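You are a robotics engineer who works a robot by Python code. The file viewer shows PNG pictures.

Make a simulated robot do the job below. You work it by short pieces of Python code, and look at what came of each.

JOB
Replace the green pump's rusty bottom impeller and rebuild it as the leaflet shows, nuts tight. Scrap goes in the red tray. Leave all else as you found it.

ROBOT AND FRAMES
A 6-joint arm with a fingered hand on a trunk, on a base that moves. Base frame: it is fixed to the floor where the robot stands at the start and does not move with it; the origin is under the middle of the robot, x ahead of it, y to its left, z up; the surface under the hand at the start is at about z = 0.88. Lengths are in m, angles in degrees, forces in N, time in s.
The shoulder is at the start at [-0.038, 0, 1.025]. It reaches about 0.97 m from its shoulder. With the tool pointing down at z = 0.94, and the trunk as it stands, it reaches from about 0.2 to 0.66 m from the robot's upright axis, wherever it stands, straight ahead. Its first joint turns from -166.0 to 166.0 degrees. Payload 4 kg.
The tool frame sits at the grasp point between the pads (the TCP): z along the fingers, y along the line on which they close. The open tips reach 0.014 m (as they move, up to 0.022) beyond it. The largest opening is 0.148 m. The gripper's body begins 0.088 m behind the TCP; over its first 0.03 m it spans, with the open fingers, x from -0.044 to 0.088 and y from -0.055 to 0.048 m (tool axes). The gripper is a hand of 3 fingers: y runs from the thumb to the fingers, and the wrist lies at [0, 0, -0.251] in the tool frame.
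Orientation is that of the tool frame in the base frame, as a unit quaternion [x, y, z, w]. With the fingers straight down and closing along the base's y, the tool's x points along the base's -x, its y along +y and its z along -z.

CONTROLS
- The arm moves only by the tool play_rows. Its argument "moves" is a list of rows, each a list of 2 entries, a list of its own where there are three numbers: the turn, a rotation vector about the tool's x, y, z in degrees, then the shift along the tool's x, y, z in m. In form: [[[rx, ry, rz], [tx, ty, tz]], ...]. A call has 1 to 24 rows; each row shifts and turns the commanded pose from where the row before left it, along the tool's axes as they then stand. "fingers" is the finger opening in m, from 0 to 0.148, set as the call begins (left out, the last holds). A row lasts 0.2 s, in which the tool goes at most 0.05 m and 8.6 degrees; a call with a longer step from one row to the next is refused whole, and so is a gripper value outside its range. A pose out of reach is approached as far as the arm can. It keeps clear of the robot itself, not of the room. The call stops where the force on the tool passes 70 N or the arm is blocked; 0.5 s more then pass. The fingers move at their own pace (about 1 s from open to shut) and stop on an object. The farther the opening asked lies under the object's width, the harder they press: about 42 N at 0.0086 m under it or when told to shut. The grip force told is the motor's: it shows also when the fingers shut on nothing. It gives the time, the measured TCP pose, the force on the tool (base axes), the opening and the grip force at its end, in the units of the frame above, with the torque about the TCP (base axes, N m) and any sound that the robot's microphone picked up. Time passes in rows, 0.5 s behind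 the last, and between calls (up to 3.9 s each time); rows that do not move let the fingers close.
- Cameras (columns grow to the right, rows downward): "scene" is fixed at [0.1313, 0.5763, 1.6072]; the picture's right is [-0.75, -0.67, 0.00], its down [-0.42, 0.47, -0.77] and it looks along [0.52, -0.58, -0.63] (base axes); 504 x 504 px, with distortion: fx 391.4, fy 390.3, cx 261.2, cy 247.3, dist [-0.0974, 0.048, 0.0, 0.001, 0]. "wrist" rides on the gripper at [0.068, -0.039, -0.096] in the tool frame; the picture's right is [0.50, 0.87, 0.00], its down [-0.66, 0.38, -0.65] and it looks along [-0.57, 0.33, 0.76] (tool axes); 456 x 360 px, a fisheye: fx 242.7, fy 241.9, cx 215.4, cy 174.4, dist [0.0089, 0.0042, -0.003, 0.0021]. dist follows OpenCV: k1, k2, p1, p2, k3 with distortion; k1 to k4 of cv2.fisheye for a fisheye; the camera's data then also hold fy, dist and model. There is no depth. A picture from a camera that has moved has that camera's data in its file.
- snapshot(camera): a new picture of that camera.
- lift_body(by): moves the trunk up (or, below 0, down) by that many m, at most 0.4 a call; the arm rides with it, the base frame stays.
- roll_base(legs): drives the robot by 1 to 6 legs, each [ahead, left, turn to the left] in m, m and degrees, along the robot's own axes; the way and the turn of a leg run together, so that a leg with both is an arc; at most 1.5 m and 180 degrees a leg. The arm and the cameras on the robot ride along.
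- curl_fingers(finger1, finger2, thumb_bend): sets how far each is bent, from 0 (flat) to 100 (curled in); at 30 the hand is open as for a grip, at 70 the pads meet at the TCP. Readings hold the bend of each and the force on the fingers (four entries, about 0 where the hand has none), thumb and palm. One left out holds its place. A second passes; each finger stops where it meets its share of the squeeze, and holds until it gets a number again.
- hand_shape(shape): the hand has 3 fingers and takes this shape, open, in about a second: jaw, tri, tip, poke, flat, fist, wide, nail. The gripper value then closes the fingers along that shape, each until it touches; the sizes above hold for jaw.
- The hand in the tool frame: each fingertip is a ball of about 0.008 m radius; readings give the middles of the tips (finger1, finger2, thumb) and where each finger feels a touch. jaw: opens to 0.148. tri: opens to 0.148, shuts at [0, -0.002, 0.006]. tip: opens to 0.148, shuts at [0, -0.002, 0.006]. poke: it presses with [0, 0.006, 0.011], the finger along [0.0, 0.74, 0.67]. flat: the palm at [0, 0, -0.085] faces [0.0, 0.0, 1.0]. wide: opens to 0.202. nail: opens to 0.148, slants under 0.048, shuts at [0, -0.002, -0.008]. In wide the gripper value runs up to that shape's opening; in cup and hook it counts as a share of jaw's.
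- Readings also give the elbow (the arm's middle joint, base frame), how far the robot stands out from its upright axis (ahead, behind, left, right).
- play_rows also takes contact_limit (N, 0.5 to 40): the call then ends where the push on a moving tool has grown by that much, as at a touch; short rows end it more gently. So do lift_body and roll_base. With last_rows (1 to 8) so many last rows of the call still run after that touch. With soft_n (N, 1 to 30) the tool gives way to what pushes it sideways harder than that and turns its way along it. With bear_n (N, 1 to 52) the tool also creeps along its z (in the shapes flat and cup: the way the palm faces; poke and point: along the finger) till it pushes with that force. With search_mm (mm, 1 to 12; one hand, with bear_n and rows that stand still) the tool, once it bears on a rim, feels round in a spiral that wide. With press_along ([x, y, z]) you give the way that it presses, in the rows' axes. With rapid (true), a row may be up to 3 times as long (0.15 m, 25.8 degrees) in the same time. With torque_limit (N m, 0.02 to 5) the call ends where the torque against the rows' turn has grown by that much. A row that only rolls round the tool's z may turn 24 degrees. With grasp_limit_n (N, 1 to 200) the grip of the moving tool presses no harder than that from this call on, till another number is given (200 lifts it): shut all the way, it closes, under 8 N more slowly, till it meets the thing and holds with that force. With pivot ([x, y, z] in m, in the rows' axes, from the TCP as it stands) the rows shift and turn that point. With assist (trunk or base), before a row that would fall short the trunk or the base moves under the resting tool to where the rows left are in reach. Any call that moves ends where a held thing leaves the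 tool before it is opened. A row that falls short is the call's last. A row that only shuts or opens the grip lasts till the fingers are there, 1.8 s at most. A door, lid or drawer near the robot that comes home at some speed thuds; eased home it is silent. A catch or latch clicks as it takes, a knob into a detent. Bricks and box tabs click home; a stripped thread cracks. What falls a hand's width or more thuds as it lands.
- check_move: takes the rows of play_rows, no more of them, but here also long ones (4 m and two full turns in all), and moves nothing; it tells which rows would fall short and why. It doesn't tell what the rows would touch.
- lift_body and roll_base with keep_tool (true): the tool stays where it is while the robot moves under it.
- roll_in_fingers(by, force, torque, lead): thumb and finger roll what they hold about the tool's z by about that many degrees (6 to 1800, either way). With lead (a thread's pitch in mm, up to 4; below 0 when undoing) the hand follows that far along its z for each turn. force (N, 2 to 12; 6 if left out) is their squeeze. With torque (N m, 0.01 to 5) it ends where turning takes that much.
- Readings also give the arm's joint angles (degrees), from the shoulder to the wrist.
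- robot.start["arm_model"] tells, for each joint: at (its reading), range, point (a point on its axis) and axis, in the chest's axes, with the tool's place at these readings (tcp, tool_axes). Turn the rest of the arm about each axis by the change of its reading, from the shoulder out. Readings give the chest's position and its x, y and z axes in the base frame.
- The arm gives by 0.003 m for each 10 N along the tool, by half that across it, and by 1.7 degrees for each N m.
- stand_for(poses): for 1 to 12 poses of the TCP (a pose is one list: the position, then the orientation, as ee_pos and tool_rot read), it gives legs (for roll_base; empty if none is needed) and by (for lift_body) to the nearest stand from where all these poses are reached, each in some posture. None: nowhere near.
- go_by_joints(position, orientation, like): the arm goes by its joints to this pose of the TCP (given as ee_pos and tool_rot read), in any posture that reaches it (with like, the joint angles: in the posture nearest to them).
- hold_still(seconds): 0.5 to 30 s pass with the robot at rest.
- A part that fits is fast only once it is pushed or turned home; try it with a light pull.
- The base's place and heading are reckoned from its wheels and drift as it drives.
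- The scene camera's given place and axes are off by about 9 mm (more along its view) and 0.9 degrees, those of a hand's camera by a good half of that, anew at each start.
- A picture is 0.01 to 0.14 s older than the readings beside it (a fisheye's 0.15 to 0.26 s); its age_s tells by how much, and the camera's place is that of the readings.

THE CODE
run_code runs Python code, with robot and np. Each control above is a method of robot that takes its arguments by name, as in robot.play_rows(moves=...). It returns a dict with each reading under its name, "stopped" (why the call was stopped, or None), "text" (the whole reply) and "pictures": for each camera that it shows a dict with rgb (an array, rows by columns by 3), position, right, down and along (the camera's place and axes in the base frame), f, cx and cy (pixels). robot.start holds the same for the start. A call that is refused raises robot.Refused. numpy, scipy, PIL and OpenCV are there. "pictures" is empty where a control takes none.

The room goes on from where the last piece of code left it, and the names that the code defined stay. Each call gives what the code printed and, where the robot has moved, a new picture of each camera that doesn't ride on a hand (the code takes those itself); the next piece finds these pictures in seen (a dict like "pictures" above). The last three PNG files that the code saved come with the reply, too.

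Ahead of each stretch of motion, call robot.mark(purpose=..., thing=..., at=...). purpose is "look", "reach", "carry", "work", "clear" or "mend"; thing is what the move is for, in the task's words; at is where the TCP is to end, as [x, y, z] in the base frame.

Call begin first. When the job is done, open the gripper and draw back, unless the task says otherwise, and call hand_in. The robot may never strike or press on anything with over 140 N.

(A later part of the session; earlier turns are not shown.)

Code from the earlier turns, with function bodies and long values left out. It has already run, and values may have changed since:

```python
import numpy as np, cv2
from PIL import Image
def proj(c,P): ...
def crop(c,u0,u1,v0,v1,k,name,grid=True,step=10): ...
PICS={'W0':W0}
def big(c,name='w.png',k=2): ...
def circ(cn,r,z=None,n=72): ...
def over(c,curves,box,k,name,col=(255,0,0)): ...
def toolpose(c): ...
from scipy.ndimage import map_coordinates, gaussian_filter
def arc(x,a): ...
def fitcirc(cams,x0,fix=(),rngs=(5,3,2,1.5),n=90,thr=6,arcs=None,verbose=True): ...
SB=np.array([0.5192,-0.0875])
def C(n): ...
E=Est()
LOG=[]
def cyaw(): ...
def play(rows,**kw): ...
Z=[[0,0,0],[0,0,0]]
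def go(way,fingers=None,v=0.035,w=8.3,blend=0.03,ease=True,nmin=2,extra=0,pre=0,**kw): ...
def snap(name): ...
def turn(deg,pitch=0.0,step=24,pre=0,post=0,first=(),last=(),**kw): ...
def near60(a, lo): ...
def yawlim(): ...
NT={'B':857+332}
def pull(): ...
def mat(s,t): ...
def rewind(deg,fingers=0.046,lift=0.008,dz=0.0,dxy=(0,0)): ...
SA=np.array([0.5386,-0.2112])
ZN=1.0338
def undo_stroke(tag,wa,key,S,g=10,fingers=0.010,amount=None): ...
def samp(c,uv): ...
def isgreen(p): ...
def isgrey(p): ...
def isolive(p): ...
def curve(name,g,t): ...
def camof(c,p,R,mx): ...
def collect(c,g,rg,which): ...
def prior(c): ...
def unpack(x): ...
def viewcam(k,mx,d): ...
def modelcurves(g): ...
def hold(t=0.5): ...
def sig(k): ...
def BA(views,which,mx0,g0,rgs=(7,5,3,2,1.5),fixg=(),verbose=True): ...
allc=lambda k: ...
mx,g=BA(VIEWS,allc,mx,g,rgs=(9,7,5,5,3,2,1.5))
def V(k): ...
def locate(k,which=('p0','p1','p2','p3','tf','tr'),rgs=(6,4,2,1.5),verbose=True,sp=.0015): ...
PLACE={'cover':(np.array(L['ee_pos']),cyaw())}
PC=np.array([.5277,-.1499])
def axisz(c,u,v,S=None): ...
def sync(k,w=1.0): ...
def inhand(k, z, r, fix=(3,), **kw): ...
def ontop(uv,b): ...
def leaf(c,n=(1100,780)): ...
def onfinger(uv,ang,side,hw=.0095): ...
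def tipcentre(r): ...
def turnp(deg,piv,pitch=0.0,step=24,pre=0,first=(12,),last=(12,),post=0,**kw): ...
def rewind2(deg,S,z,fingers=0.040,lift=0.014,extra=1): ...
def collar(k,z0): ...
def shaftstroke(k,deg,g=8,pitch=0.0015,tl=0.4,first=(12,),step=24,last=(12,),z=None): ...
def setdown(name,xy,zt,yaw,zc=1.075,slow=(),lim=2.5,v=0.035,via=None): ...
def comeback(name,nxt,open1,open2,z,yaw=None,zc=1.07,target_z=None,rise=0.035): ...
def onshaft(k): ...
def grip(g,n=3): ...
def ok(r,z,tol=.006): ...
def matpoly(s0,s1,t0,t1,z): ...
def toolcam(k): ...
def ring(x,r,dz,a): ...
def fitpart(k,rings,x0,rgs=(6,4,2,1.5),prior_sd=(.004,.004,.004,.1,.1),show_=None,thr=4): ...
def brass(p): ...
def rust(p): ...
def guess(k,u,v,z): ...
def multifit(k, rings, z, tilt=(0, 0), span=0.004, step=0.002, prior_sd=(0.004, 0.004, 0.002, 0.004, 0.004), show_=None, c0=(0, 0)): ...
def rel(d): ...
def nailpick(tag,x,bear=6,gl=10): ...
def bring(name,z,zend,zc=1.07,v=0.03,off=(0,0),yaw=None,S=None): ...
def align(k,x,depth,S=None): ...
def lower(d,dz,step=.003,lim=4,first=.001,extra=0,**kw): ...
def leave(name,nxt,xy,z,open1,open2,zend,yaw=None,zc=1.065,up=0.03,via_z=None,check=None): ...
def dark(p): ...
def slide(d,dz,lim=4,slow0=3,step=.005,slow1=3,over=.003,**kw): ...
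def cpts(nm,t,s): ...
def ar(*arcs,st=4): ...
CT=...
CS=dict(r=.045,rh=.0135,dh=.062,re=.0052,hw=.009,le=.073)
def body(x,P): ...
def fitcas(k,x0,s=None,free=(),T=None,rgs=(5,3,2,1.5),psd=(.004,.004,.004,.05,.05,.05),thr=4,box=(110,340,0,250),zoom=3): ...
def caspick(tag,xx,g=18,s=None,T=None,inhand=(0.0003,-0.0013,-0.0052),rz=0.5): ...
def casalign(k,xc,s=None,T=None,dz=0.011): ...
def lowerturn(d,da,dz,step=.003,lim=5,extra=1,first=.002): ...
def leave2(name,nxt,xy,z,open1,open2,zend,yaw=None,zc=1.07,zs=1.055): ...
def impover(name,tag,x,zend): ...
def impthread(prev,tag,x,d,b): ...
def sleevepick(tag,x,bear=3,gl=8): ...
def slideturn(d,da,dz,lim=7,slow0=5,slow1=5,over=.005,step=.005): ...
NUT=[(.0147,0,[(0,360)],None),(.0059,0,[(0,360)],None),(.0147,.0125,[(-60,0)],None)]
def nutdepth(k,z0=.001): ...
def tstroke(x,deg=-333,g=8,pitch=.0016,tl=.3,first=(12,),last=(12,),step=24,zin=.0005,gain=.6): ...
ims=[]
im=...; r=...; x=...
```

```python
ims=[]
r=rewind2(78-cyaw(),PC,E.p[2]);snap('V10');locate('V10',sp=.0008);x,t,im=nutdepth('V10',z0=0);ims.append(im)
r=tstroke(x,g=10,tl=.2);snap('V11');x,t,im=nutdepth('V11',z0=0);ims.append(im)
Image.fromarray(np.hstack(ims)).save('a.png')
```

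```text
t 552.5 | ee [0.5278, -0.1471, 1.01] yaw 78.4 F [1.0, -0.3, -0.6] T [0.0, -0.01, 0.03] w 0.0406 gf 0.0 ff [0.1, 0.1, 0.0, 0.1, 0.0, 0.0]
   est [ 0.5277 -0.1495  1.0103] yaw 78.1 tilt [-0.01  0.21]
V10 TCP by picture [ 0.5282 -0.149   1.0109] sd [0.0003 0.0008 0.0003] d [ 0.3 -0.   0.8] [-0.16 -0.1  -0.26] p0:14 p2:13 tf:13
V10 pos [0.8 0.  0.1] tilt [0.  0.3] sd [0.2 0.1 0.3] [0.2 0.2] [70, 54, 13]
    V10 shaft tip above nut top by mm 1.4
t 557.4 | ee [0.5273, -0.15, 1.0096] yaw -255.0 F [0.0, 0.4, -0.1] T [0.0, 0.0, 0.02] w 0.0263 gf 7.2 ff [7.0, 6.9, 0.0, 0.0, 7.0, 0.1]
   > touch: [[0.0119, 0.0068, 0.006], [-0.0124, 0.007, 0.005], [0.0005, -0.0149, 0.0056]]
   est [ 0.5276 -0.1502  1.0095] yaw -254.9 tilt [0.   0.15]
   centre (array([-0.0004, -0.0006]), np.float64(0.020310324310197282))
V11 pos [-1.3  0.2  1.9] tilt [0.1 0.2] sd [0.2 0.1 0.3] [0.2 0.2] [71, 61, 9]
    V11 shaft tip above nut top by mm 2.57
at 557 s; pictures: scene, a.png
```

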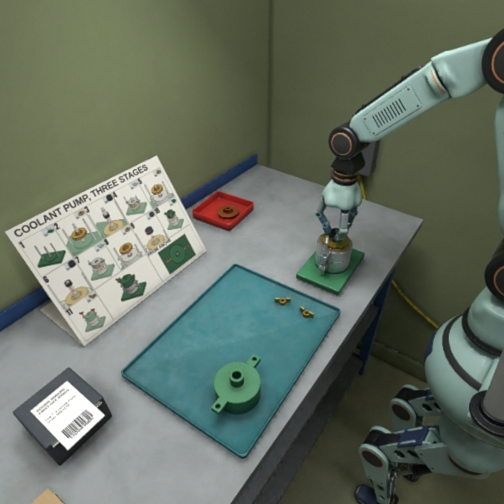

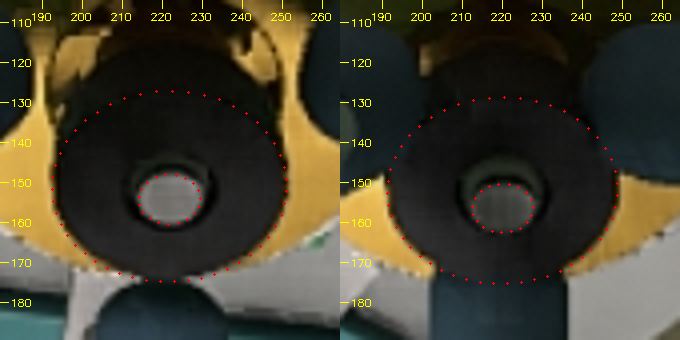

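```python
ims=[]
r=rewind2(-21-cyaw(),PC,E.p[2]-.0008);snap('V12');locate('V12',sp=.0008);x,t,im=nutdepth('V12',z0=0);ims.append(im)
r=tstroke(x,deg=-232,g=15,tl=.25,first=(6,),last=(8,),step=13);snap('V13');x,t,im=nutdepth('V13',z0=0);ims.append(im)
Image.fromarray(np.hstack(ims)).save('a.png');print(r['text'])
```

```text
t 561.4 | ee [0.5283, -0.149, 1.01] yaw -20.8 F [0.4, -0.5, 0.2] T [0.02, -0.04, 0.02] w 0.0403 gf 0.1 ff [0.1, 0.0, 0.1, 0.0, 0.0, 0.1]
   est [ 0.5278 -0.1498  1.0089] yaw -21.0 tilt [-0.01  0.16]
V12 TCP by picture [ 0.5275 -0.1492  1.0104] sd [0.0008 0.0003 0.0002] d [-0.  -0.   0.7] [-0.07 -0.07 -0.08] p1:17 p3:20 tr:9
V12 pos [-1.  -0.1  0.9] tilt [0.2 0.1] sd [0.2 0.1 0.3] [0.2 0.2] [73, 55, 15]
    V12 shaft tip above nut top by mm 2.85
t 566.9 | ee [0.5292, -0.1509, 1.0073] yaw -229.8 F [0.0, -2.9, 0.9] T [-0.01, 0.0, 0.26] w 0.0253 gf 14.9 ff [13.9, 16.2, 0.0, 0.1, 14.0, 0.0]
   > touch: [[0.0106, 0.0084, 0.0064], [-0.0134, 0.0078, 0.0051], [0.0002, -0.014, 0.0051]]
   > stopped in row 21: the torque grew by the amount asked; the commanded pose is now the measured one
   est [ 0.5282 -0.1501  1.0071] yaw -229.5 tilt [-0.02  0.19]
   centre (array([-0.0008, -0.0003]), np.float64(0.019850142114351717))
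V13 pos [-2.7  0.5  1.4] tilt [0.1 0.1] sd [0.2 0.1 0.4] [0.2 0.2] [71, 60, 2]
    V13 shaft tip above nut top by mm 2.84
t: 566.9
ee_pos: [0.5292, -0.1509, 1.0073]
tool_rot: [0.907, -0.421, 0.0, 0.0]
ft_force: [0.0, -2.9, 0.9]
wrist_torque: [-0.01, 0.0, 0.26]
grip_width: 0.0253
gripper_force: 14.9
shape: jaw
bend: [64.0, 64.0, 63.0]
finger forces: [13.9, 16.2, 0.0, 0.1, 14.0, 0.0]
fingertips: [[0.0163, 0.0098, 0.006], [-0.0187, 0.0083, 0.0054], [0.0003, -0.0201, 0.004]]
touch: [[0.0106, 0.0084, 0.0064], [-0.0134, 0.0078, 0.0051], [0.0002, -0.014, 0.0051]]
joint angles: [-0.9, 7.8, 0.0, 119.5, -0.1, 45.1, 140.5]
elbow: [0.2569, -0.1538, 1.4738]
joints allow a turn about the tool's z of: [30.0, -310.0]
trunk travel left (down, up): [-0.275, 0.042]
robot x, y, heading: [0.1436, -0.1544, -0.2]
stands out: [0.487, 0.278, 0.362, 0.26]
chest position: [0.0902, -0.1549, 1.1283]
chest axes: [[0.9911, -0.0048, -0.1328], [0.0049, 1.0, 0.0002], [0.1328, -0.0009, 0.9911]]
stopped in row 21: the torque grew by the amount asked; the commanded pose is now the measured one
at 567 s; pictures: scene, a.png
```

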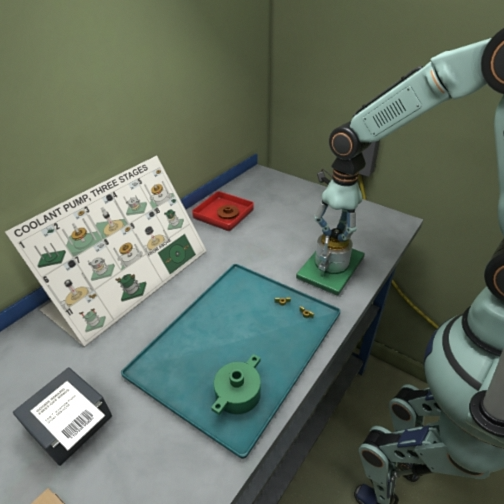

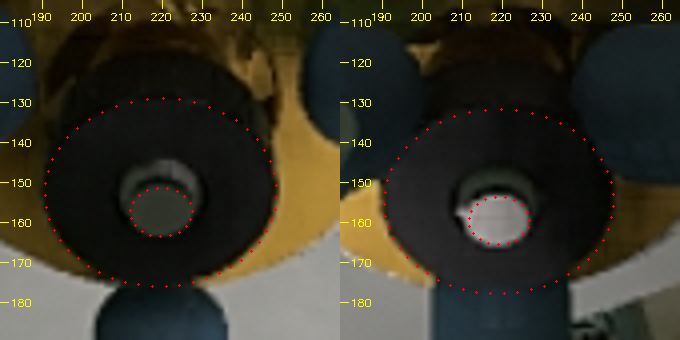

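```python
r=play([[[0,0,4.],[0,0,0]]]*6,torque_limit=0.2,grasp_limit_n=20)
snap('V14');x,t,im=nutdepth('V14',z0=0)
print(r['fingertips'],r['touch'] if 'touch' in r else '')
ims=[crop(PICS[k],150,290,80,210,4,None) for k in ['V13','V14']]
Image.fromarray(np.hstack(ims)).save('a.png')
```

```text
t 569.2 | ee [0.528, -0.152, 1.0083] yaw -253.7 F [-0.7, -4.1, 0.5] T [0.02, 0.0, 0.37] w 0.0259 gf 20.4 ff [17.2, 24.5, 0.0, 0.0, 18.2, 0.0]
   > touch: [[0.0118, 0.0057, 0.0048], [-0.014, 0.0081, 0.0055], [-0.0012, -0.0146, 0.0047]]
   est [ 0.5282 -0.1503  1.0079] yaw -253.5 tilt [-0.02  0.19]
V14 pos [-3.2  0.3  0.8] tilt [0.1 0.2] sd [0.2 0.1 0.3] [0.2 0.2] [68, 61, 7]
    V14 shaft tip above nut top by mm 3.36
[[0.0156, 0.0075, 0.0056], [-0.0158, 0.0117, 0.0048], [0.0003, -0.0201, 0.004]] [[0.0118, 0.0057, 0.0048], [-0.014, 0.0081, 0.0055], [-0.0012, -0.0146, 0.0047]]
at 569 s; pictures: scene, a.png
```

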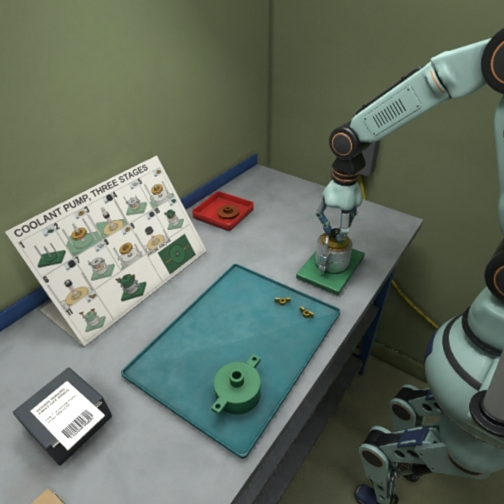

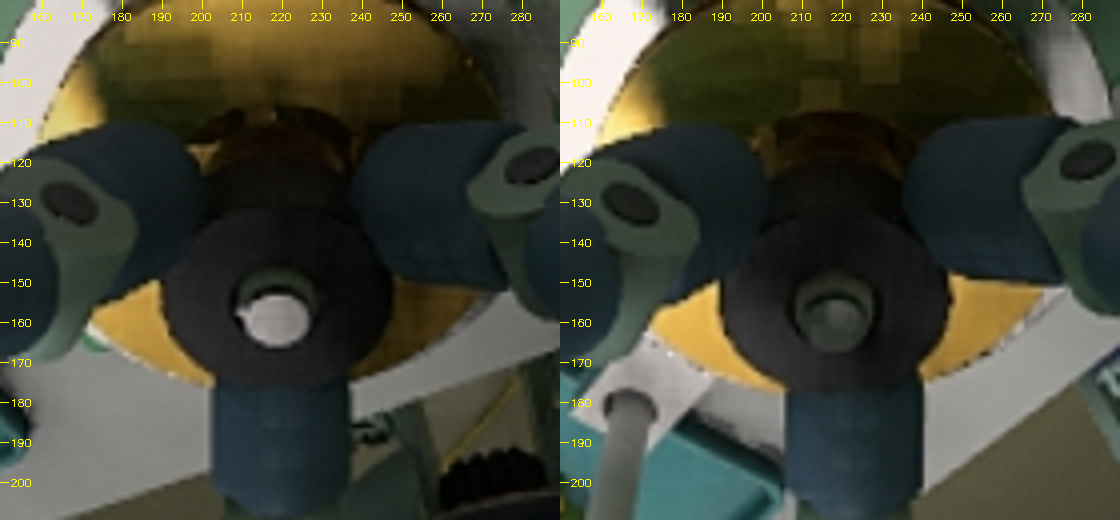

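```python
ims=[]
for k in ['D1','D2','D3','D4','V12','V13','V14']:
    x,_=multifit(k,NUT[:2],0.0,span=.004,show_=(180,265,105,190));c=toolcam(k)
    t=fitcirc([c],[x[0],x[1],x[2]-.0032,.0038],fix=(0,1,3),rngs=(1.5,1.2,1),verbose=False,thr=2,arcs=[[(100,200),(-60,0)]])
    print('     ',k,'tip proud mm',round((x[2]-t[2])*1000,2))
    o=over(c,[circ(x,.0147,n=50),circ(t,.0038,n=16)],(190,260,120,190),4,None);ims.append(np.clip(o.astype(float)*2,0,255).astype(np.uint8))
Image.fromarray(np.vstack([np.hstack(ims[:4]),np.hstack(ims[3:])])).save('a.png')
```

```text
D1 pos [0.2 3.  0.1] tilt [ 0. -0.] sd [0.2 0.2 0.4] [0.2 0.2] [59, 58]
      D1 tip proud mm 3.22
D2 pos [-0.3  3.2  0.1] tilt [-0.1  0.1] sd [0.2 0.2 0.4] [0.2 0.2] [66, 68]
      D2 tip proud mm 3.33
D3 pos [-0.1  3.   0. ] tilt [-0.1  0.2] sd [0.2 0.1 0.3] [0.2 0.2] [77, 68]
      D3 tip proud mm 3.34
D4 pos [-0.4  3.2 -0.7] tilt [0.1 0.1] sd [0.2 0.1 0.3] [0.2 0.2] [77, 60]
      D4 tip proud mm 3.21
V12 pos [-1.5  0.2  1.6] tilt [0.1 0. ] sd [0.2 0.1 0.3] [0.2 0.2] [65, 57]
      V12 tip proud mm 2.86
V13 pos [-2.7  0.6  1.5] tilt [0.1 0. ] sd [0.2 0.1 0.3] [0.2 0.2] [71, 61]
      V13 tip proud mm 2.95
V14 pos [-3.4  0.4  1.1] tilt [0.1 0.1] sd [0.2 0.1 0.3] [0.2 0.2] [67, 61]
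      V14 tip proud mm 3.4
at 569 s; pictures: a.png
```

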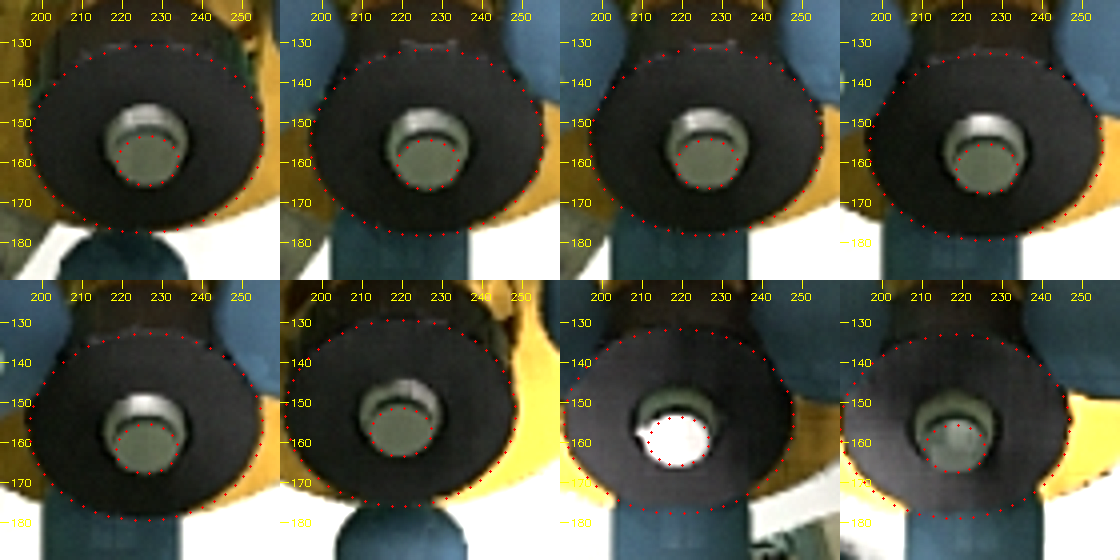

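```python
robot.mark(purpose='clear',thing='shaft nut',at=[*PC,1.05])
r=go([([*PC,1.05],None)],fingers=0.040,pre=2,v=0.025,extra=0);snap('shaft nut_in')
pl=PLACE['cover'][0];xy=pl[:2]
robot.mark(purpose='reach',thing='cover',at=[*xy,0.9155])
u=xy-PC;D=np.linalg.norm(u);u=u/D;y=cyaw()
r=go([([*PC,1.075],y+15),([*(PC+u*.16),1.07],y+85),([*xy,1.0],-88),([*xy,0.955],-81.3)],fingers=0.116,v=.04,blend=[.015,.04,.03],extra=2)
snap('Y0')
ims=[cv2.resize(PICS[k]['rgb'],None,fx=1.5,fy=1.5,interpolation=cv2.INTER_CUBIC) for k in ['Y0','shaft nut_in','C2','C3']]
Image.fromarray(np.vstack([np.hstack(ims[:2]),np.hstack(ims[2:])])).save('a.png')
```

```text
t 572.0 | ee [0.526, -0.1499, 1.0501] yaw -254.3 F [-0.1, -0.3, 0.1] T [0.03, 0.02, 0.02] w 0.0411 gf 0.1 ff [0.1, 0.0, 0.0, 0.0, 0.1, 0.1]
   est [ 0.5274 -0.1499  1.05  ] yaw -253.8 tilt [ 0.02 -0.11]
t 577.2 | ee [0.4594, 0.2977, 0.9546] yaw -82.0 F [0.5, 0.4, -0.2] T [-0.01, 0.02, 0.02] w 0.1145 gf 0.0 ff [0.1, 0.1, 0.1, 0.0, 0.0, 0.0]
   > mean force: [0.08, -0.08, -0.1]
   ! pose off [ 0.005   0.0007 -0.0004]
   est [0.4593 0.2977 0.9546] yaw -82.0 tilt [-0.06 -0.24]
at 577 s; pictures: scene, a.png
```

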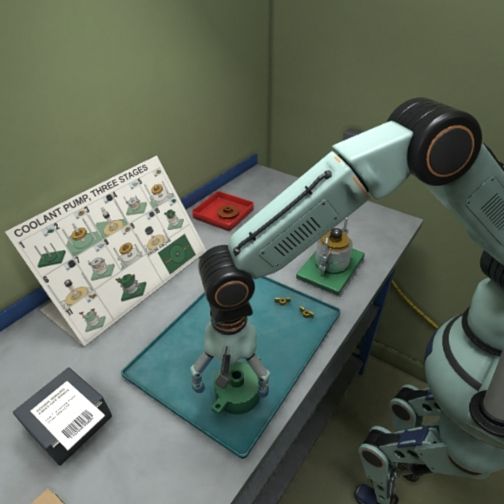

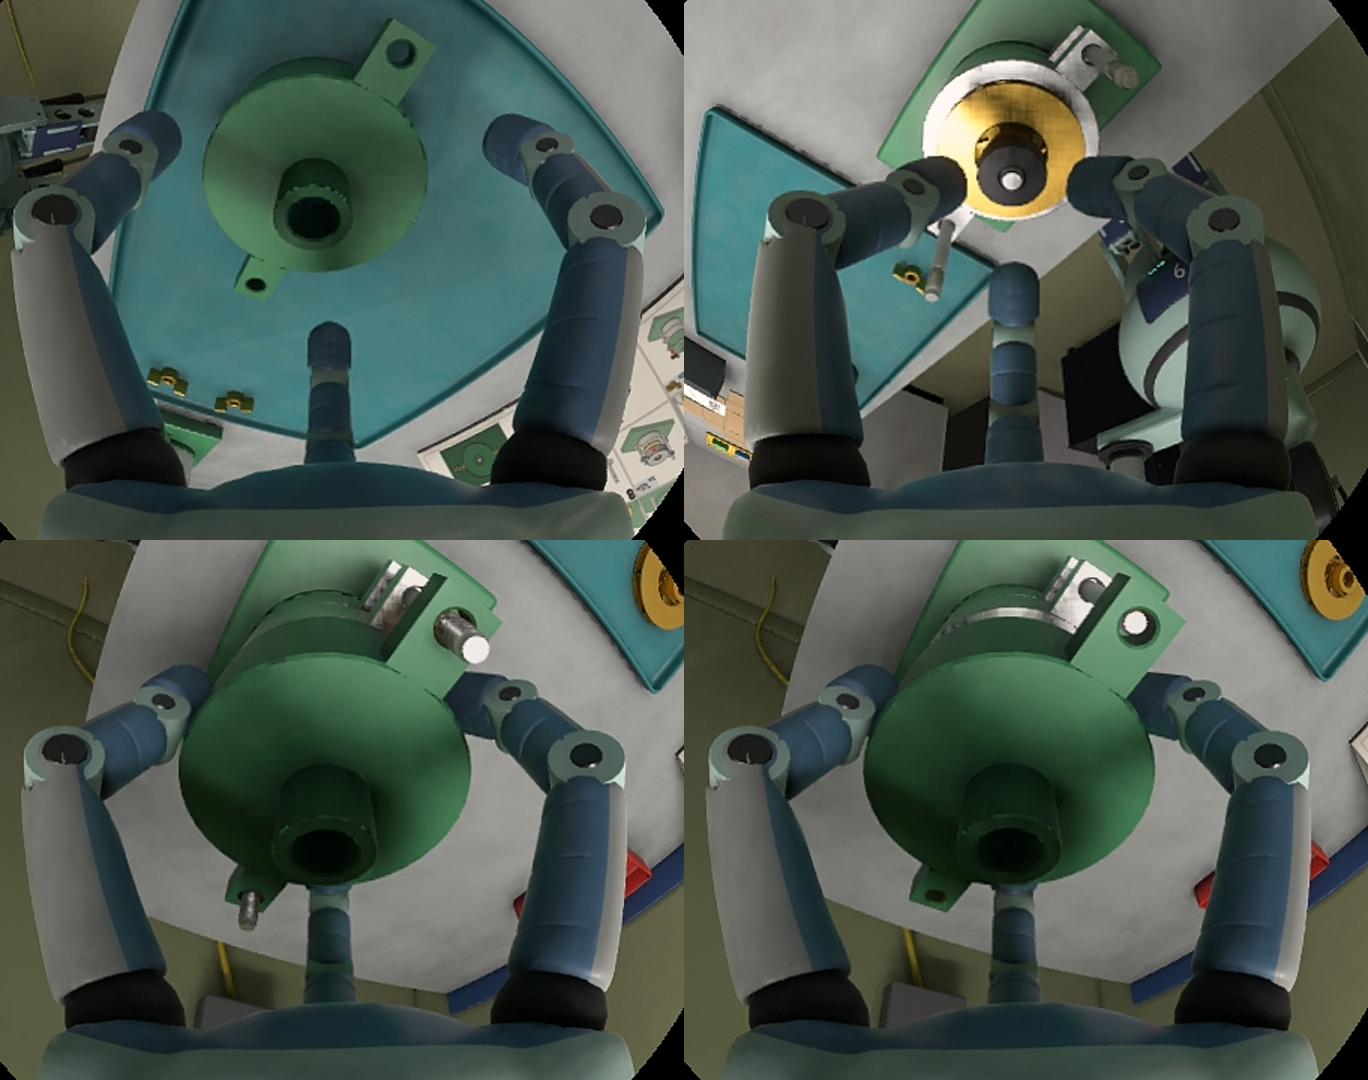

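```python
VS=dict(CS);VS.update(rh=.009,zh=-.0214,ze=0.0)
VT=dict(CT);VT['o']=ar((-75,-18),(18,110),(200,280));VT['h']=ar((-100,40),st=10)
c=toolcam('Y0');print([guess('Y0',u/1.5,v/1.5,.026).round(4) for u,v in [(401,52),(257,284)]])
xx,im0=fitcas('Y0',np.array([0.0,-.0075,.027,0,0,.01]),s=VS,T=VT,rgs=(7,5,3,2,1.5),free=('ze','zh'),thr=3)
x_,im1=fitcas('C3',np.array([0.0,-.0013,-.014,0,0,.01]),s=VS,T=VT,rgs=(7,5,3,2,1.5),free=('ze','zh'),thr=3)
Image.fromarray(np.hstack([im0,im1])).save('a.png')
```

```text
[array([ 0.0594, -0.0078,  0.026 ]), array([-0.0611, -0.0052,  0.026 ])]
Y0 pos [-2.7 -6.2 27.5] rot [ 0.26  1.38 -1.33] sd [0.1 0.1 0.2] [0.25 0.24 0.09] {'ze': np.float64(-0.8), 'zh': np.float64(-19.78)} [55, 15, 31, 15, 14, 14, 10, 8, 8] res 0.24
C3 pos [ -1.6  -1.9 -14.1] rot [ 0.51  1.22 -0.68] sd [0.  0.1 0.1] [0.13 0.13 0.08] {'ze': np.float64(-0.59), 'zh': np.float64(-20.5)} [55, 15, 35, 16, 14, 14, 10, 8, 8] res 0.21
at 577 s; pictures: a.png
```

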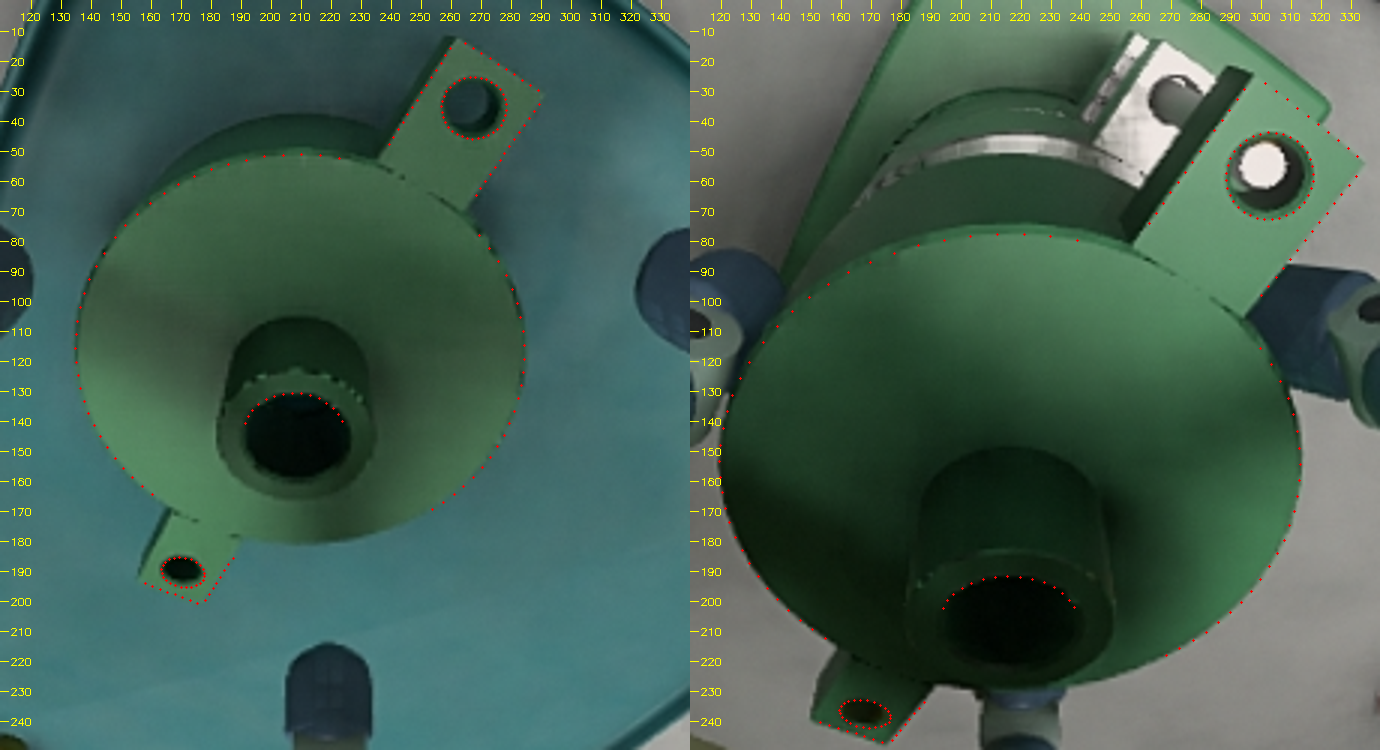

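```python
VS.update(zh=-.0205,ze=0.0)
VT['o']=ar((20,110),(200,260))
def fitcov(k,x0,rgs=(5,3,2,1.5)):
    x0=np.array(x0,float);x0[3:5]=0
    return fitcas(k,x0,s=VS,T=VT,rgs=rgs,psd=(.004,.004,.004,.004,.004,.05),thr=3)
xx,im0=fitcov('Y0',xx)
for k in ['C2','C3']:
    x_,im1=fitcov(k,[-.001,-.002,-.014,0,0,-.01]);locate(k,sp=.0008);casalign(k,x_,s=VS,dz=0)
inh=np.array([0.,-.0014,-.0135])
d=xx[:3]-inh;d[:2]*=.8
go([(rel(d),cyaw()-np.degrees(xx[5])*.8)],v=0.02,extra=1)
snap('Y1');xa,im0=fitcov('Y1',np.r_[inh,0,0,0])
d=xa[:3]-inh;rows=[[[0,0,0],(d*.7).tolist()]] if .001<np.linalg.norm(d)<.005 else []
r=play(rows+[Z]*5,fingers=0.0,grasp_limit_n=20)
f=r['finger forces']
if min(f[0],f[1],f[4])<9: r=play([Z]*3)
r=play([[[0,0,0],[0,0,-0.004]]]*2+[Z]*2)
snap('Y2');xc,im1=fitcov('Y2',np.r_[inh,0,0,0])
Image.fromarray(np.hstack([im0,im1])).save('a.png')
```

```text
Y0 pos [-2.7 -6.  27.8] rot [-0.04  0.31 -1.03] sd [0.1 0.1 0.1] [0.17 0.12 0.06] {} [38, 15, 30, 15, 14, 14, 10, 8, 8] res 0.25
C2 pos [ -1.7  -2.  -14.8] rot [ 0.18  0.58 -0.22] sd [0.  0.1 0.1] [0.15 0.09 0.06] {} [38, 14, 29, 17, 9, 14, 10, 8, 6] res 0.23
C2 TCP by picture [ 0.5294 -0.1477  1.0034] sd [0.0002 0.0003 0.0005] d [-0.2  0.2  0.3] [ 0.01 -0.02 -0.05] p1:13 p2:12 tf:6 tr:19
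   holes [[0.5179, -0.0885, 1.0187], [0.5372, -0.2107, 1.0177]] shift mm [ 0.  -0.5] turn -0.29
C3 pos [ -1.6  -1.9 -14.4] rot [ 0.08  0.65 -0.36] sd [0.  0.1 0.1] [0.14 0.09 0.06] {} [37, 15, 34, 13, 14, 14, 10, 8, 8] res 0.24
C3 TCP by picture [ 0.529  -0.1491  1.0238] sd [0.0002 0.0003 0.0005] d [-0.4 -0.1  0.6] [-0.03  0.03 -0.05] p1:12 p2:13 tf:6 tr:20
   holes [[0.5175, -0.0898, 1.0387], [0.5372, -0.212, 1.0377]] shift mm [0.2 0.8] turn -0.41
t 578.4 | ee [0.4538, 0.2947, 0.9136] yaw -80.9 F [-0.1, -0.4, 0.0] T [0.0, 0.01, -0.01] w 0.1145 gf 0.0 ff [0.0, 0.1, 0.0, 0.0, 0.0, 0.1]
   est [0.4552 0.2949 0.9137] yaw -81.0 tilt [0.12 0.01]
Y1 pos [ -0.7  -2.2 -12.1] rot [ 0.22  0.46 -0.27] sd [0.  0.1 0.1] [0.14 0.1  0.06] {} [36, 14, 30, 16, 14, 14, 10, 8, 8] res 0.28
t 580.1 | ee [0.4555, 0.2968, 0.9126] yaw -80.9 F [1.5, -0.5, -0.1] T [0.04, 0.03, -0.01] w 0.0913 gf 18.2 ff [1.8, 1.8, 0.0, 0.0, 0.0, 0.0]
   > mean force: [0.27, 0.14, -0.22]
   > touch: [[0.0377, 0.021, 0.006], [-0.0374, 0.0216, 0.006], -]
   est [0.4548 0.2949 0.9128] yaw -81.0 tilt [0.2  0.03]
t 580.9 | ee [0.4554, 0.2966, 0.9121] yaw -80.9 F [0.9, 1.5, -0.3] T [-0.03, -0.04, -0.03] w 0.086 gf 20.0 ff [16.8, 17.4, 0.0, 0.0, 16.0, 0.1]
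   > mean force: [0.79, 0.38, -0.22]
   > touch: [[0.038, 0.0211, 0.0061], [-0.0379, 0.0211, 0.0067], [-0.0007, -0.0493, 0.0049]]
   est [0.4549 0.2953 0.9127] yaw -81.0 tilt [0.23 0.03]
t 582.2 | ee [0.4546, 0.2956, 0.9218] yaw -80.9 F [-0.2, 0.2, -6.5] T [0.0, -0.03, -0.01] w 0.086 gf 20.1 ff [16.8, 17.4, 0.0, 0.0, 16.3, 0.0]
   > mean force: [-0.11, -0.44, -6.11]
   > touch: [[0.0382, 0.0211, 0.0056], [-0.0387, 0.0212, 0.0056], [-0.0018, -0.0502, 0.0052]]
   est [0.4549 0.2953 0.9209] yaw -80.9 tilt [0.26 0.03]
Y2 pos [ -1.1  -3.2 -14.8] rot [ 0.17  0.37 -0.59] sd [0.  0.1 0.1] [0.13 0.09 0.06] {} [38, 15, 32, 14, 14, 14, 10, 8, 7] res 0.27
at 582 s; pictures: scene, a.png
```

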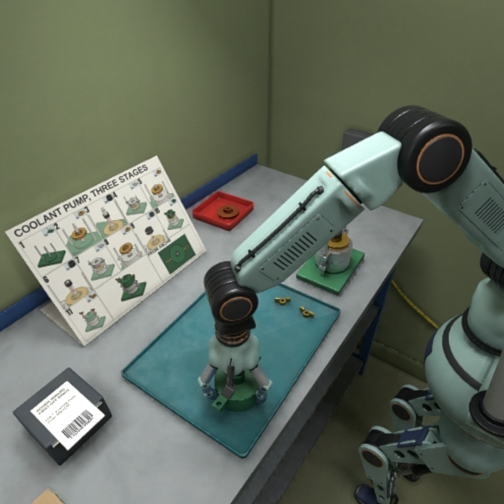

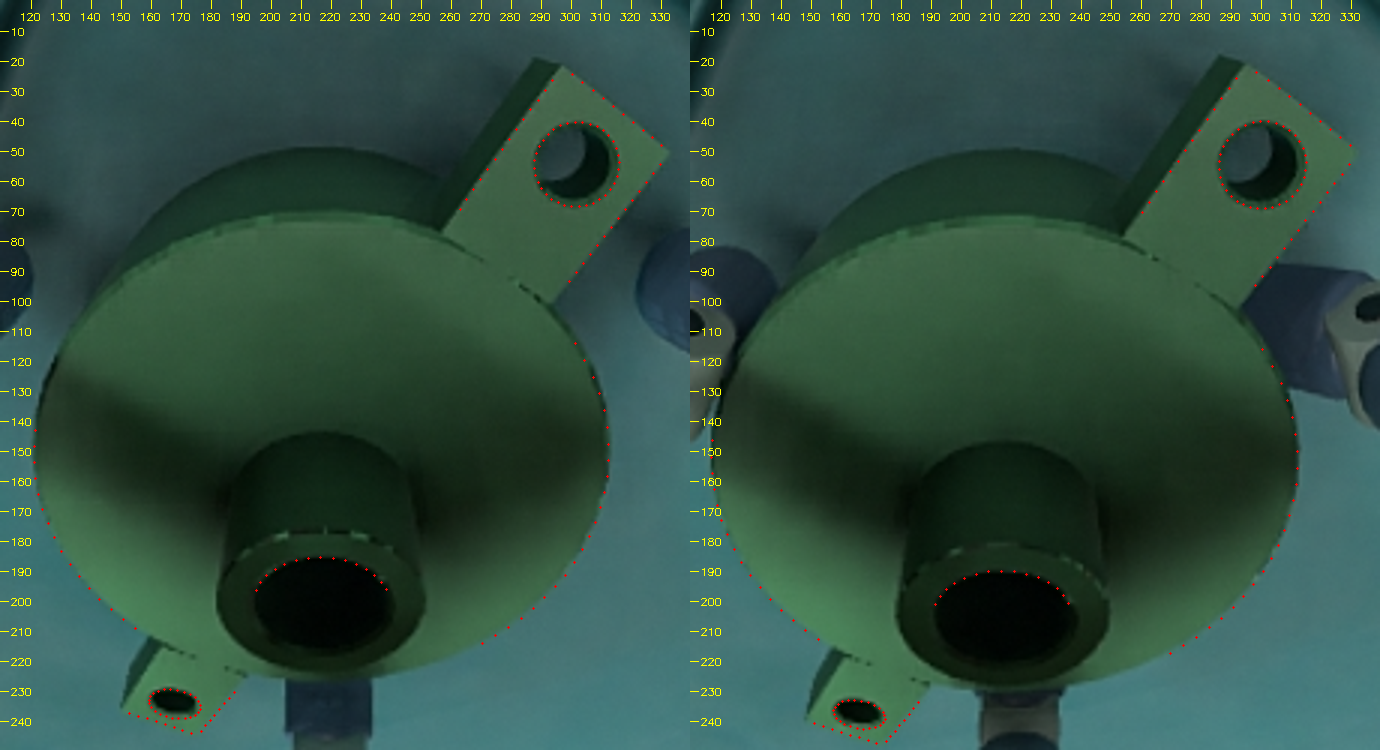

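```python
off=E.R.apply([xc[0],xc[1],0])[:2]
r=bring('cover',1.039,1.004,zc=1.10,v=0.032,off=off,yaw=-81.9)
snap('Y3');locate('Y3',sp=.0008)
xc,im=fitcov('Y3',xc,rgs=(3,2,1.5))
d,da,H=casalign('Y3',xc,s=VS)
im2=over(V('Y3'),modelcurves(g)[2:],(110,340,0,250),3,None)
Image.fromarray(np.hstack([im,im2])).save('a.png');print(LOG[-1])
```

```text
t 586.8 | ee [0.5305, -0.1476, 1.0398] yaw -81.8 F [0.3, 0.1, -6.1] T [-0.01, -0.01, 0.0] w 0.0857 gf 19.9 ff [16.7, 18.1, 0.0, 0.1, 15.6, 0.0]
   > mean force: [0.28, 0.02, -6.19]
   > touch: [[0.0369, 0.0222, 0.0058], [-0.0392, 0.0225, 0.0057], [-0.0005, -0.0489, 0.0053]]
   est [ 0.5306 -0.148   1.0396] yaw -81.9 tilt [-0. -0.]
Y3 TCP by picture [ 0.5301 -0.148   1.0393] sd [0.0003 0.0003 0.0005] d [-0.8 -0.1  0.3] [-0.01  0.09 -0.03] p1:12 p2:12 tf:6 tr:22
Y3 pos [ -1.4  -2.9 -14.3] rot [ 0.13  0.45 -0.66] sd [0.  0.1 0.1] [0.14 0.09 0.06] {} [37, 15, 35, 16, 13, 14, 10, 8, 8] res 0.24
   holes [[0.5179, -0.0886, 1.0431], [0.5369, -0.2109, 1.0422]] shift mm [ 0.2 -0.3] turn -0.13
(586.8, array([-0.0002,  0.0007,  0.0008]))
at 587 s; pictures: scene, a.png
```

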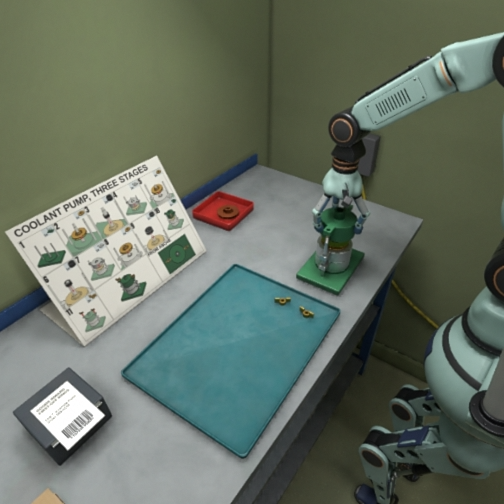

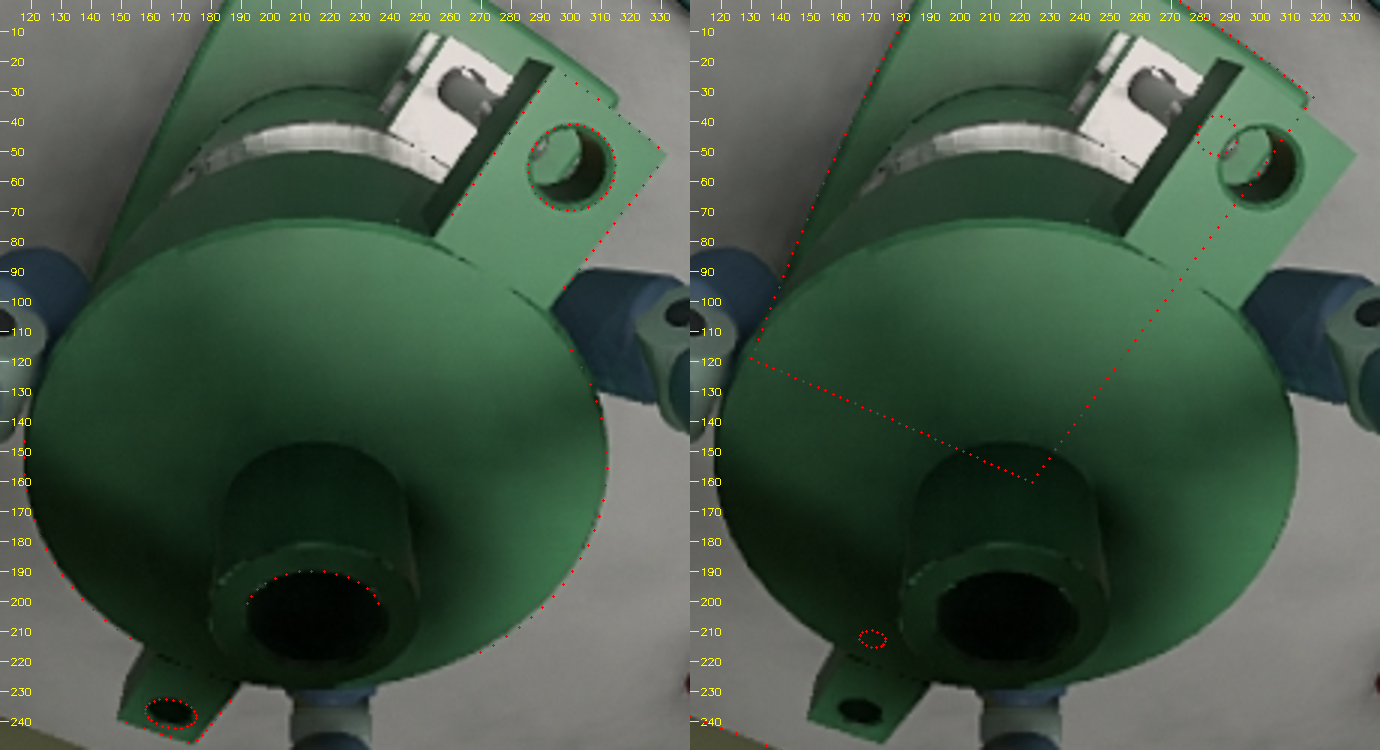

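```python
sync('Y3',w=.5)
r=slideturn(np.array([0.,-.0002]),0,1.0393-1.0039,lim=9,slow0=6,slow1=5,step=.004)
snap('Y4');locate('Y4',sp=.0008)
xc,im=fitcov('Y4',xc,rgs=(3,2,1.5))
d,da,H=casalign('Y4',xc,s=VS,dz=0)
im2=crop(PICS['C2'],110,340,0,250,3,None)
Image.fromarray(np.hstack([im,im2])).save('a.png')
```

```text
t 590.3 | ee [0.5308, -0.1494, 1.0033] yaw -81.8 F [0.7, 0.7, -2.6] T [0.02, -0.01, 0.0] w 0.0855 gf 20.0 ff [17.3, 19.2, 0.0, 0.0, 17.1, 0.0]
   > touch: [[0.0372, 0.0217, 0.0064], [-0.0383, 0.0218, 0.0063], [-0.001, -0.0495, 0.0058]]
   > stopped in row 14: the force on the tool changed by as much as was asked; the commanded pose now lies on the row's line, as far along as the tool got
   est [ 0.5305 -0.1486  1.004 ] yaw -81.8 tilt [-0.    0.01]
Y4 TCP by picture [ 0.53   -0.1487  1.0039] sd [0.0002 0.0003 0.0006] d [-0.6  0.2  0.4] [-0.02  0.02  0.01] p1:12 p2:12 tr:20
Y4 pos [ -1.8  -2.8 -14.2] rot [ 0.17  0.45 -0.77] sd [0.  0.1 0.1] [0.13 0.09 0.06] {} [37, 15, 29, 15, 9, 14, 7, 8, 6] res 0.24
   holes [[0.5177, -0.0897, 1.0186], [0.5371, -0.2119, 1.0176]] shift mm [0.2 0.7] turn -0.33
at 590 s; pictures: scene, a.png
```

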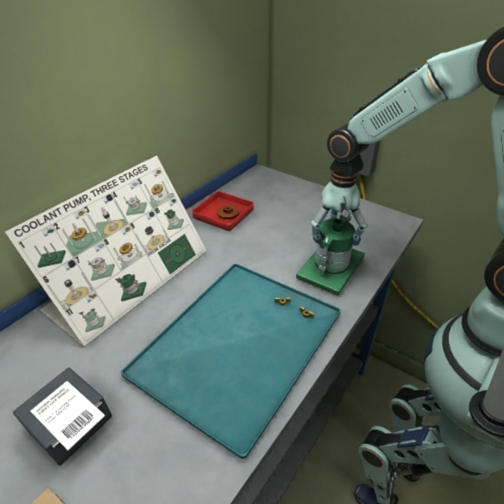

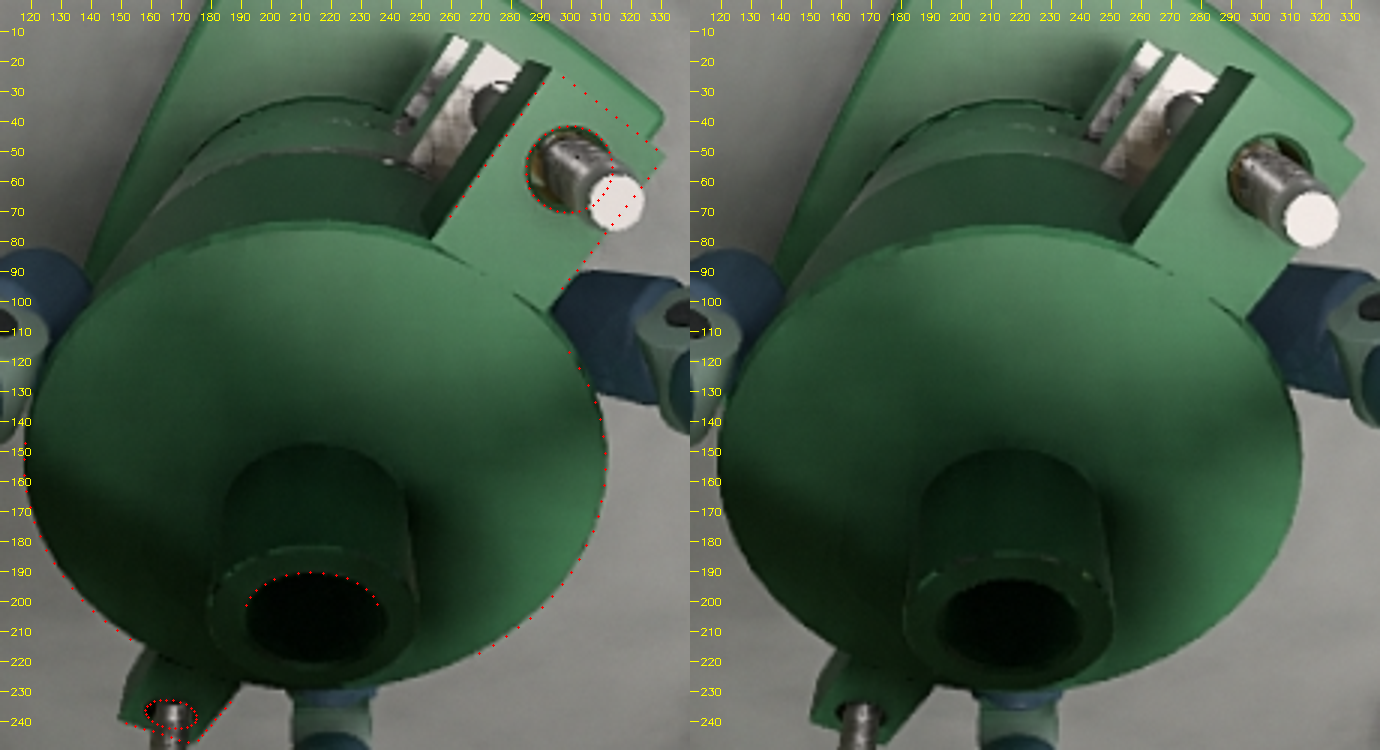

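```python
ks=['A0','A0s','A4s','Ap2','Am0','Am1','Am2','Bm2']
ims=[]
for k in ks:
    o=crop(PICS[k],160,290,80,210,3,None);p,R=toolpose(PICS[k]);M=R.as_matrix();y=np.degrees(np.arctan2(-M[1,0],-M[0,0]))
    cv2.putText(o,'%s z%.4f y%.0f'%(k,p[2],y),(60,380),0,.5,(255,255,255),1);ims.append(o);print(k,p,round(y,1))
Image.fromarray(np.vstack([np.hstack(ims[:4]),np.hstack(ims[4:])])).save('a.png')
print(SA,SB,ZN,NT)
for k,S0 in [('V0',None),('U0',None),('L0',None)]:
    pass
c=C('V0');Image.fromarray(cv2.resize(PICS['V0']['rgb'],None,fx=2,fy=2,interpolation=cv2.INTER_CUBIC)).save('b.png')
```

```text
A0 [ 0.5388 -0.2118  1.0513] 100.6
A0s [ 0.5366 -0.2128  1.0352] 69.1
A4s [ 0.5392 -0.2138  1.0355] 69.8
Ap2 [ 0.5394 -0.213   1.0371] 69.8
Am0 [0.5424 0.0465 0.9148] -75.1
Am1 [0.5422 0.045  0.8982] -75.0
Am2 [0.5383 0.0449 0.9421] -75.1
Bm2 [0.47   0.0334 0.9498] -62.1
[ 0.5386 -0.2112] [ 0.5192 -0.0875] 1.0338 {'B': np.float64(1507.3275782484632), 'A': np.float64(1531.8908621349171), 'S': np.float64(1479.30642732583)}
at 590 s; pictures: a.png, b.png
```

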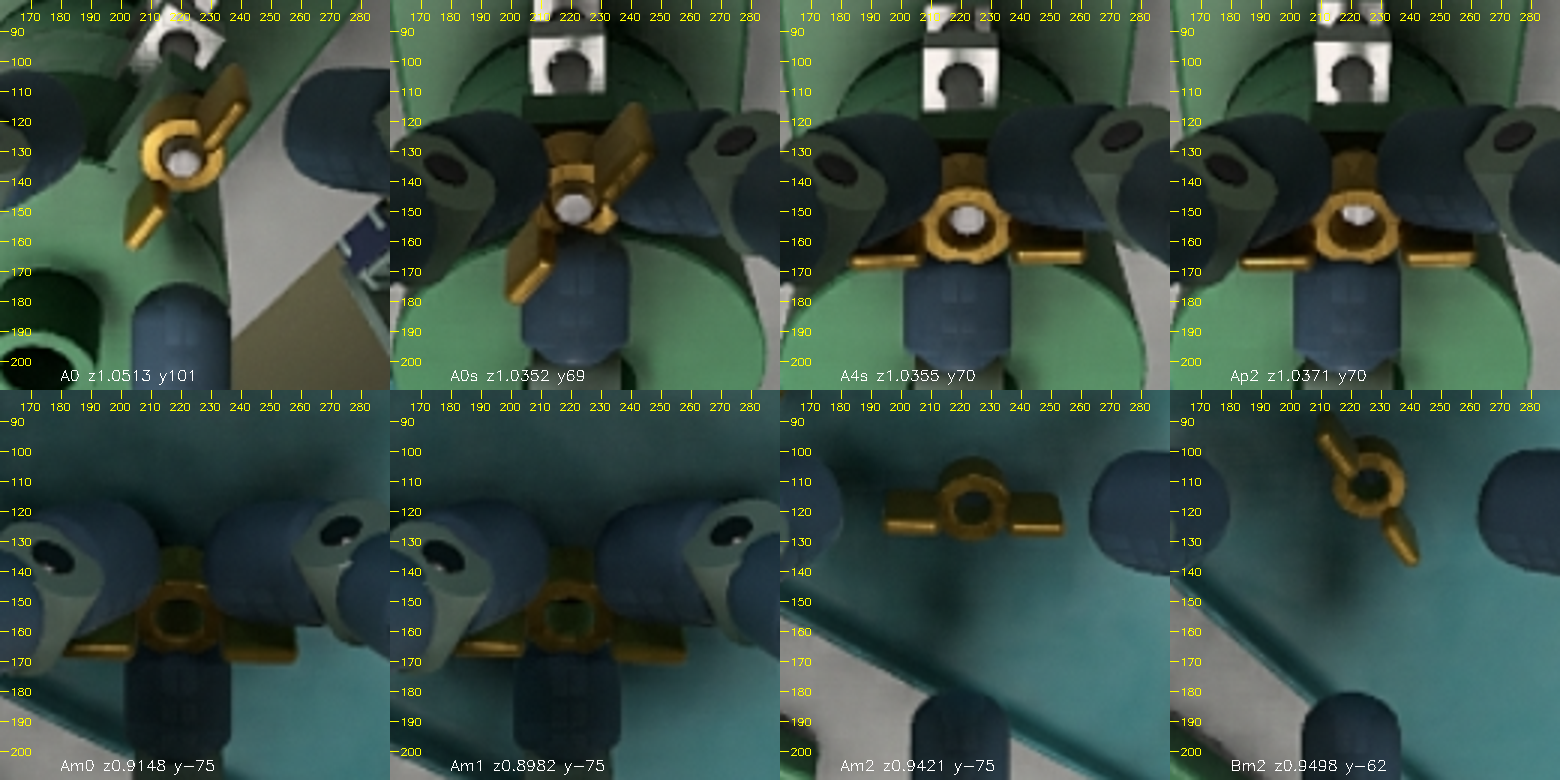

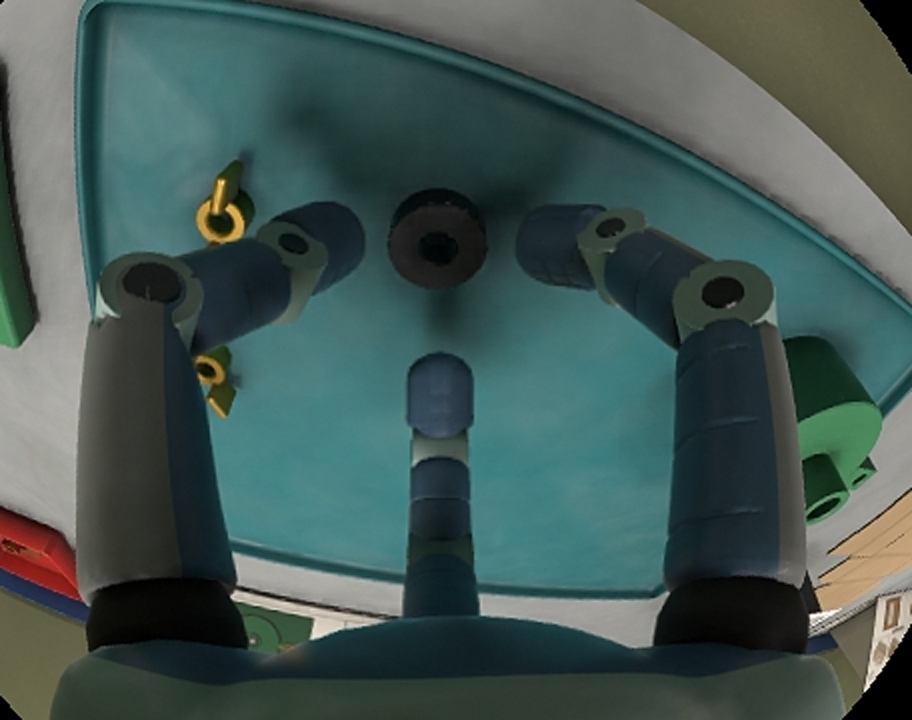

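```python
sync('Y4')
r=leave2('cover','wing nut',np.array([.540,.046]),0.928,0.112,0.042,0.8982,yaw=-75,zc=1.08,zs=1.06)
snap('Z0')
WN=[(.008,0,[(-100,40),(100,200)],None),(.0048,0,[(0,360)],None),(.008,.009,[(-65,5)],None)]
x,im0=multifit('Z0',WN,.035,span=.005,show_=(170,270,80,180))
ims=[im0]
for k,z in [('Am1',.005),('A4s',.004),('Am2',.049)]:
    x_,im=multifit(k,WN,z,span=.004,show_=(170,270,80,180));ims.append(im)
Image.fromarray(np.hstack(ims)).save('a.png');big(PICS['cover_in'],'b.png')
```

```text
t 593.0 | ee [0.5269, -0.1498, 1.0594] yaw -81.8 F [0.4, 0.6, -0.5] T [-0.01, -0.02, 0.04] w 0.1135 gf 0.0 ff [0.1, 0.0, 0.0, 0.0, 0.0, 0.0]
   est [ 0.5274 -0.1499  1.0598] yaw -81.8 tilt [-0. -0.]
t 595.6 | ee [0.5404, 0.0467, 0.9277] yaw -75.2 F [-0.6, -0.1, -0.7] T [-0.04, 0.02, 0.0] w 0.0418 gf 0.0 ff [0.0, 0.1, 0.1, 0.1, 0.0, 0.0]
   > mean force: [-0.08, -0.07, -0.24]
   est [0.5402 0.0463 0.9279] yaw -75.0 tilt [-0.04 -0.  ]
Z0 pos [-2.5  1.  30.4] tilt [0. 0.] sd [0.4 0.2 0.8] [0.2 0.2] [60, 83, 17]
Am1 pos [-3.8  1.5  3.4] tilt [-0.  -0.1] sd [0.4 0.2 0.7] [0.2 0.2] [46, 59, 2]
A4s pos [-1.8  1.4  1.5] tilt [0. 0.] sd [0.4 0.2 0.6] [0.2 0.2] [47, 87, 4]
Am2 pos [-1.8  3.5 43.9] tilt [0.1 0. ] sd [0.4 0.3 0.9] [0.2 0.2] [56, 68, 17]
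at 596 s; pictures: scene, a.png, b.png
```

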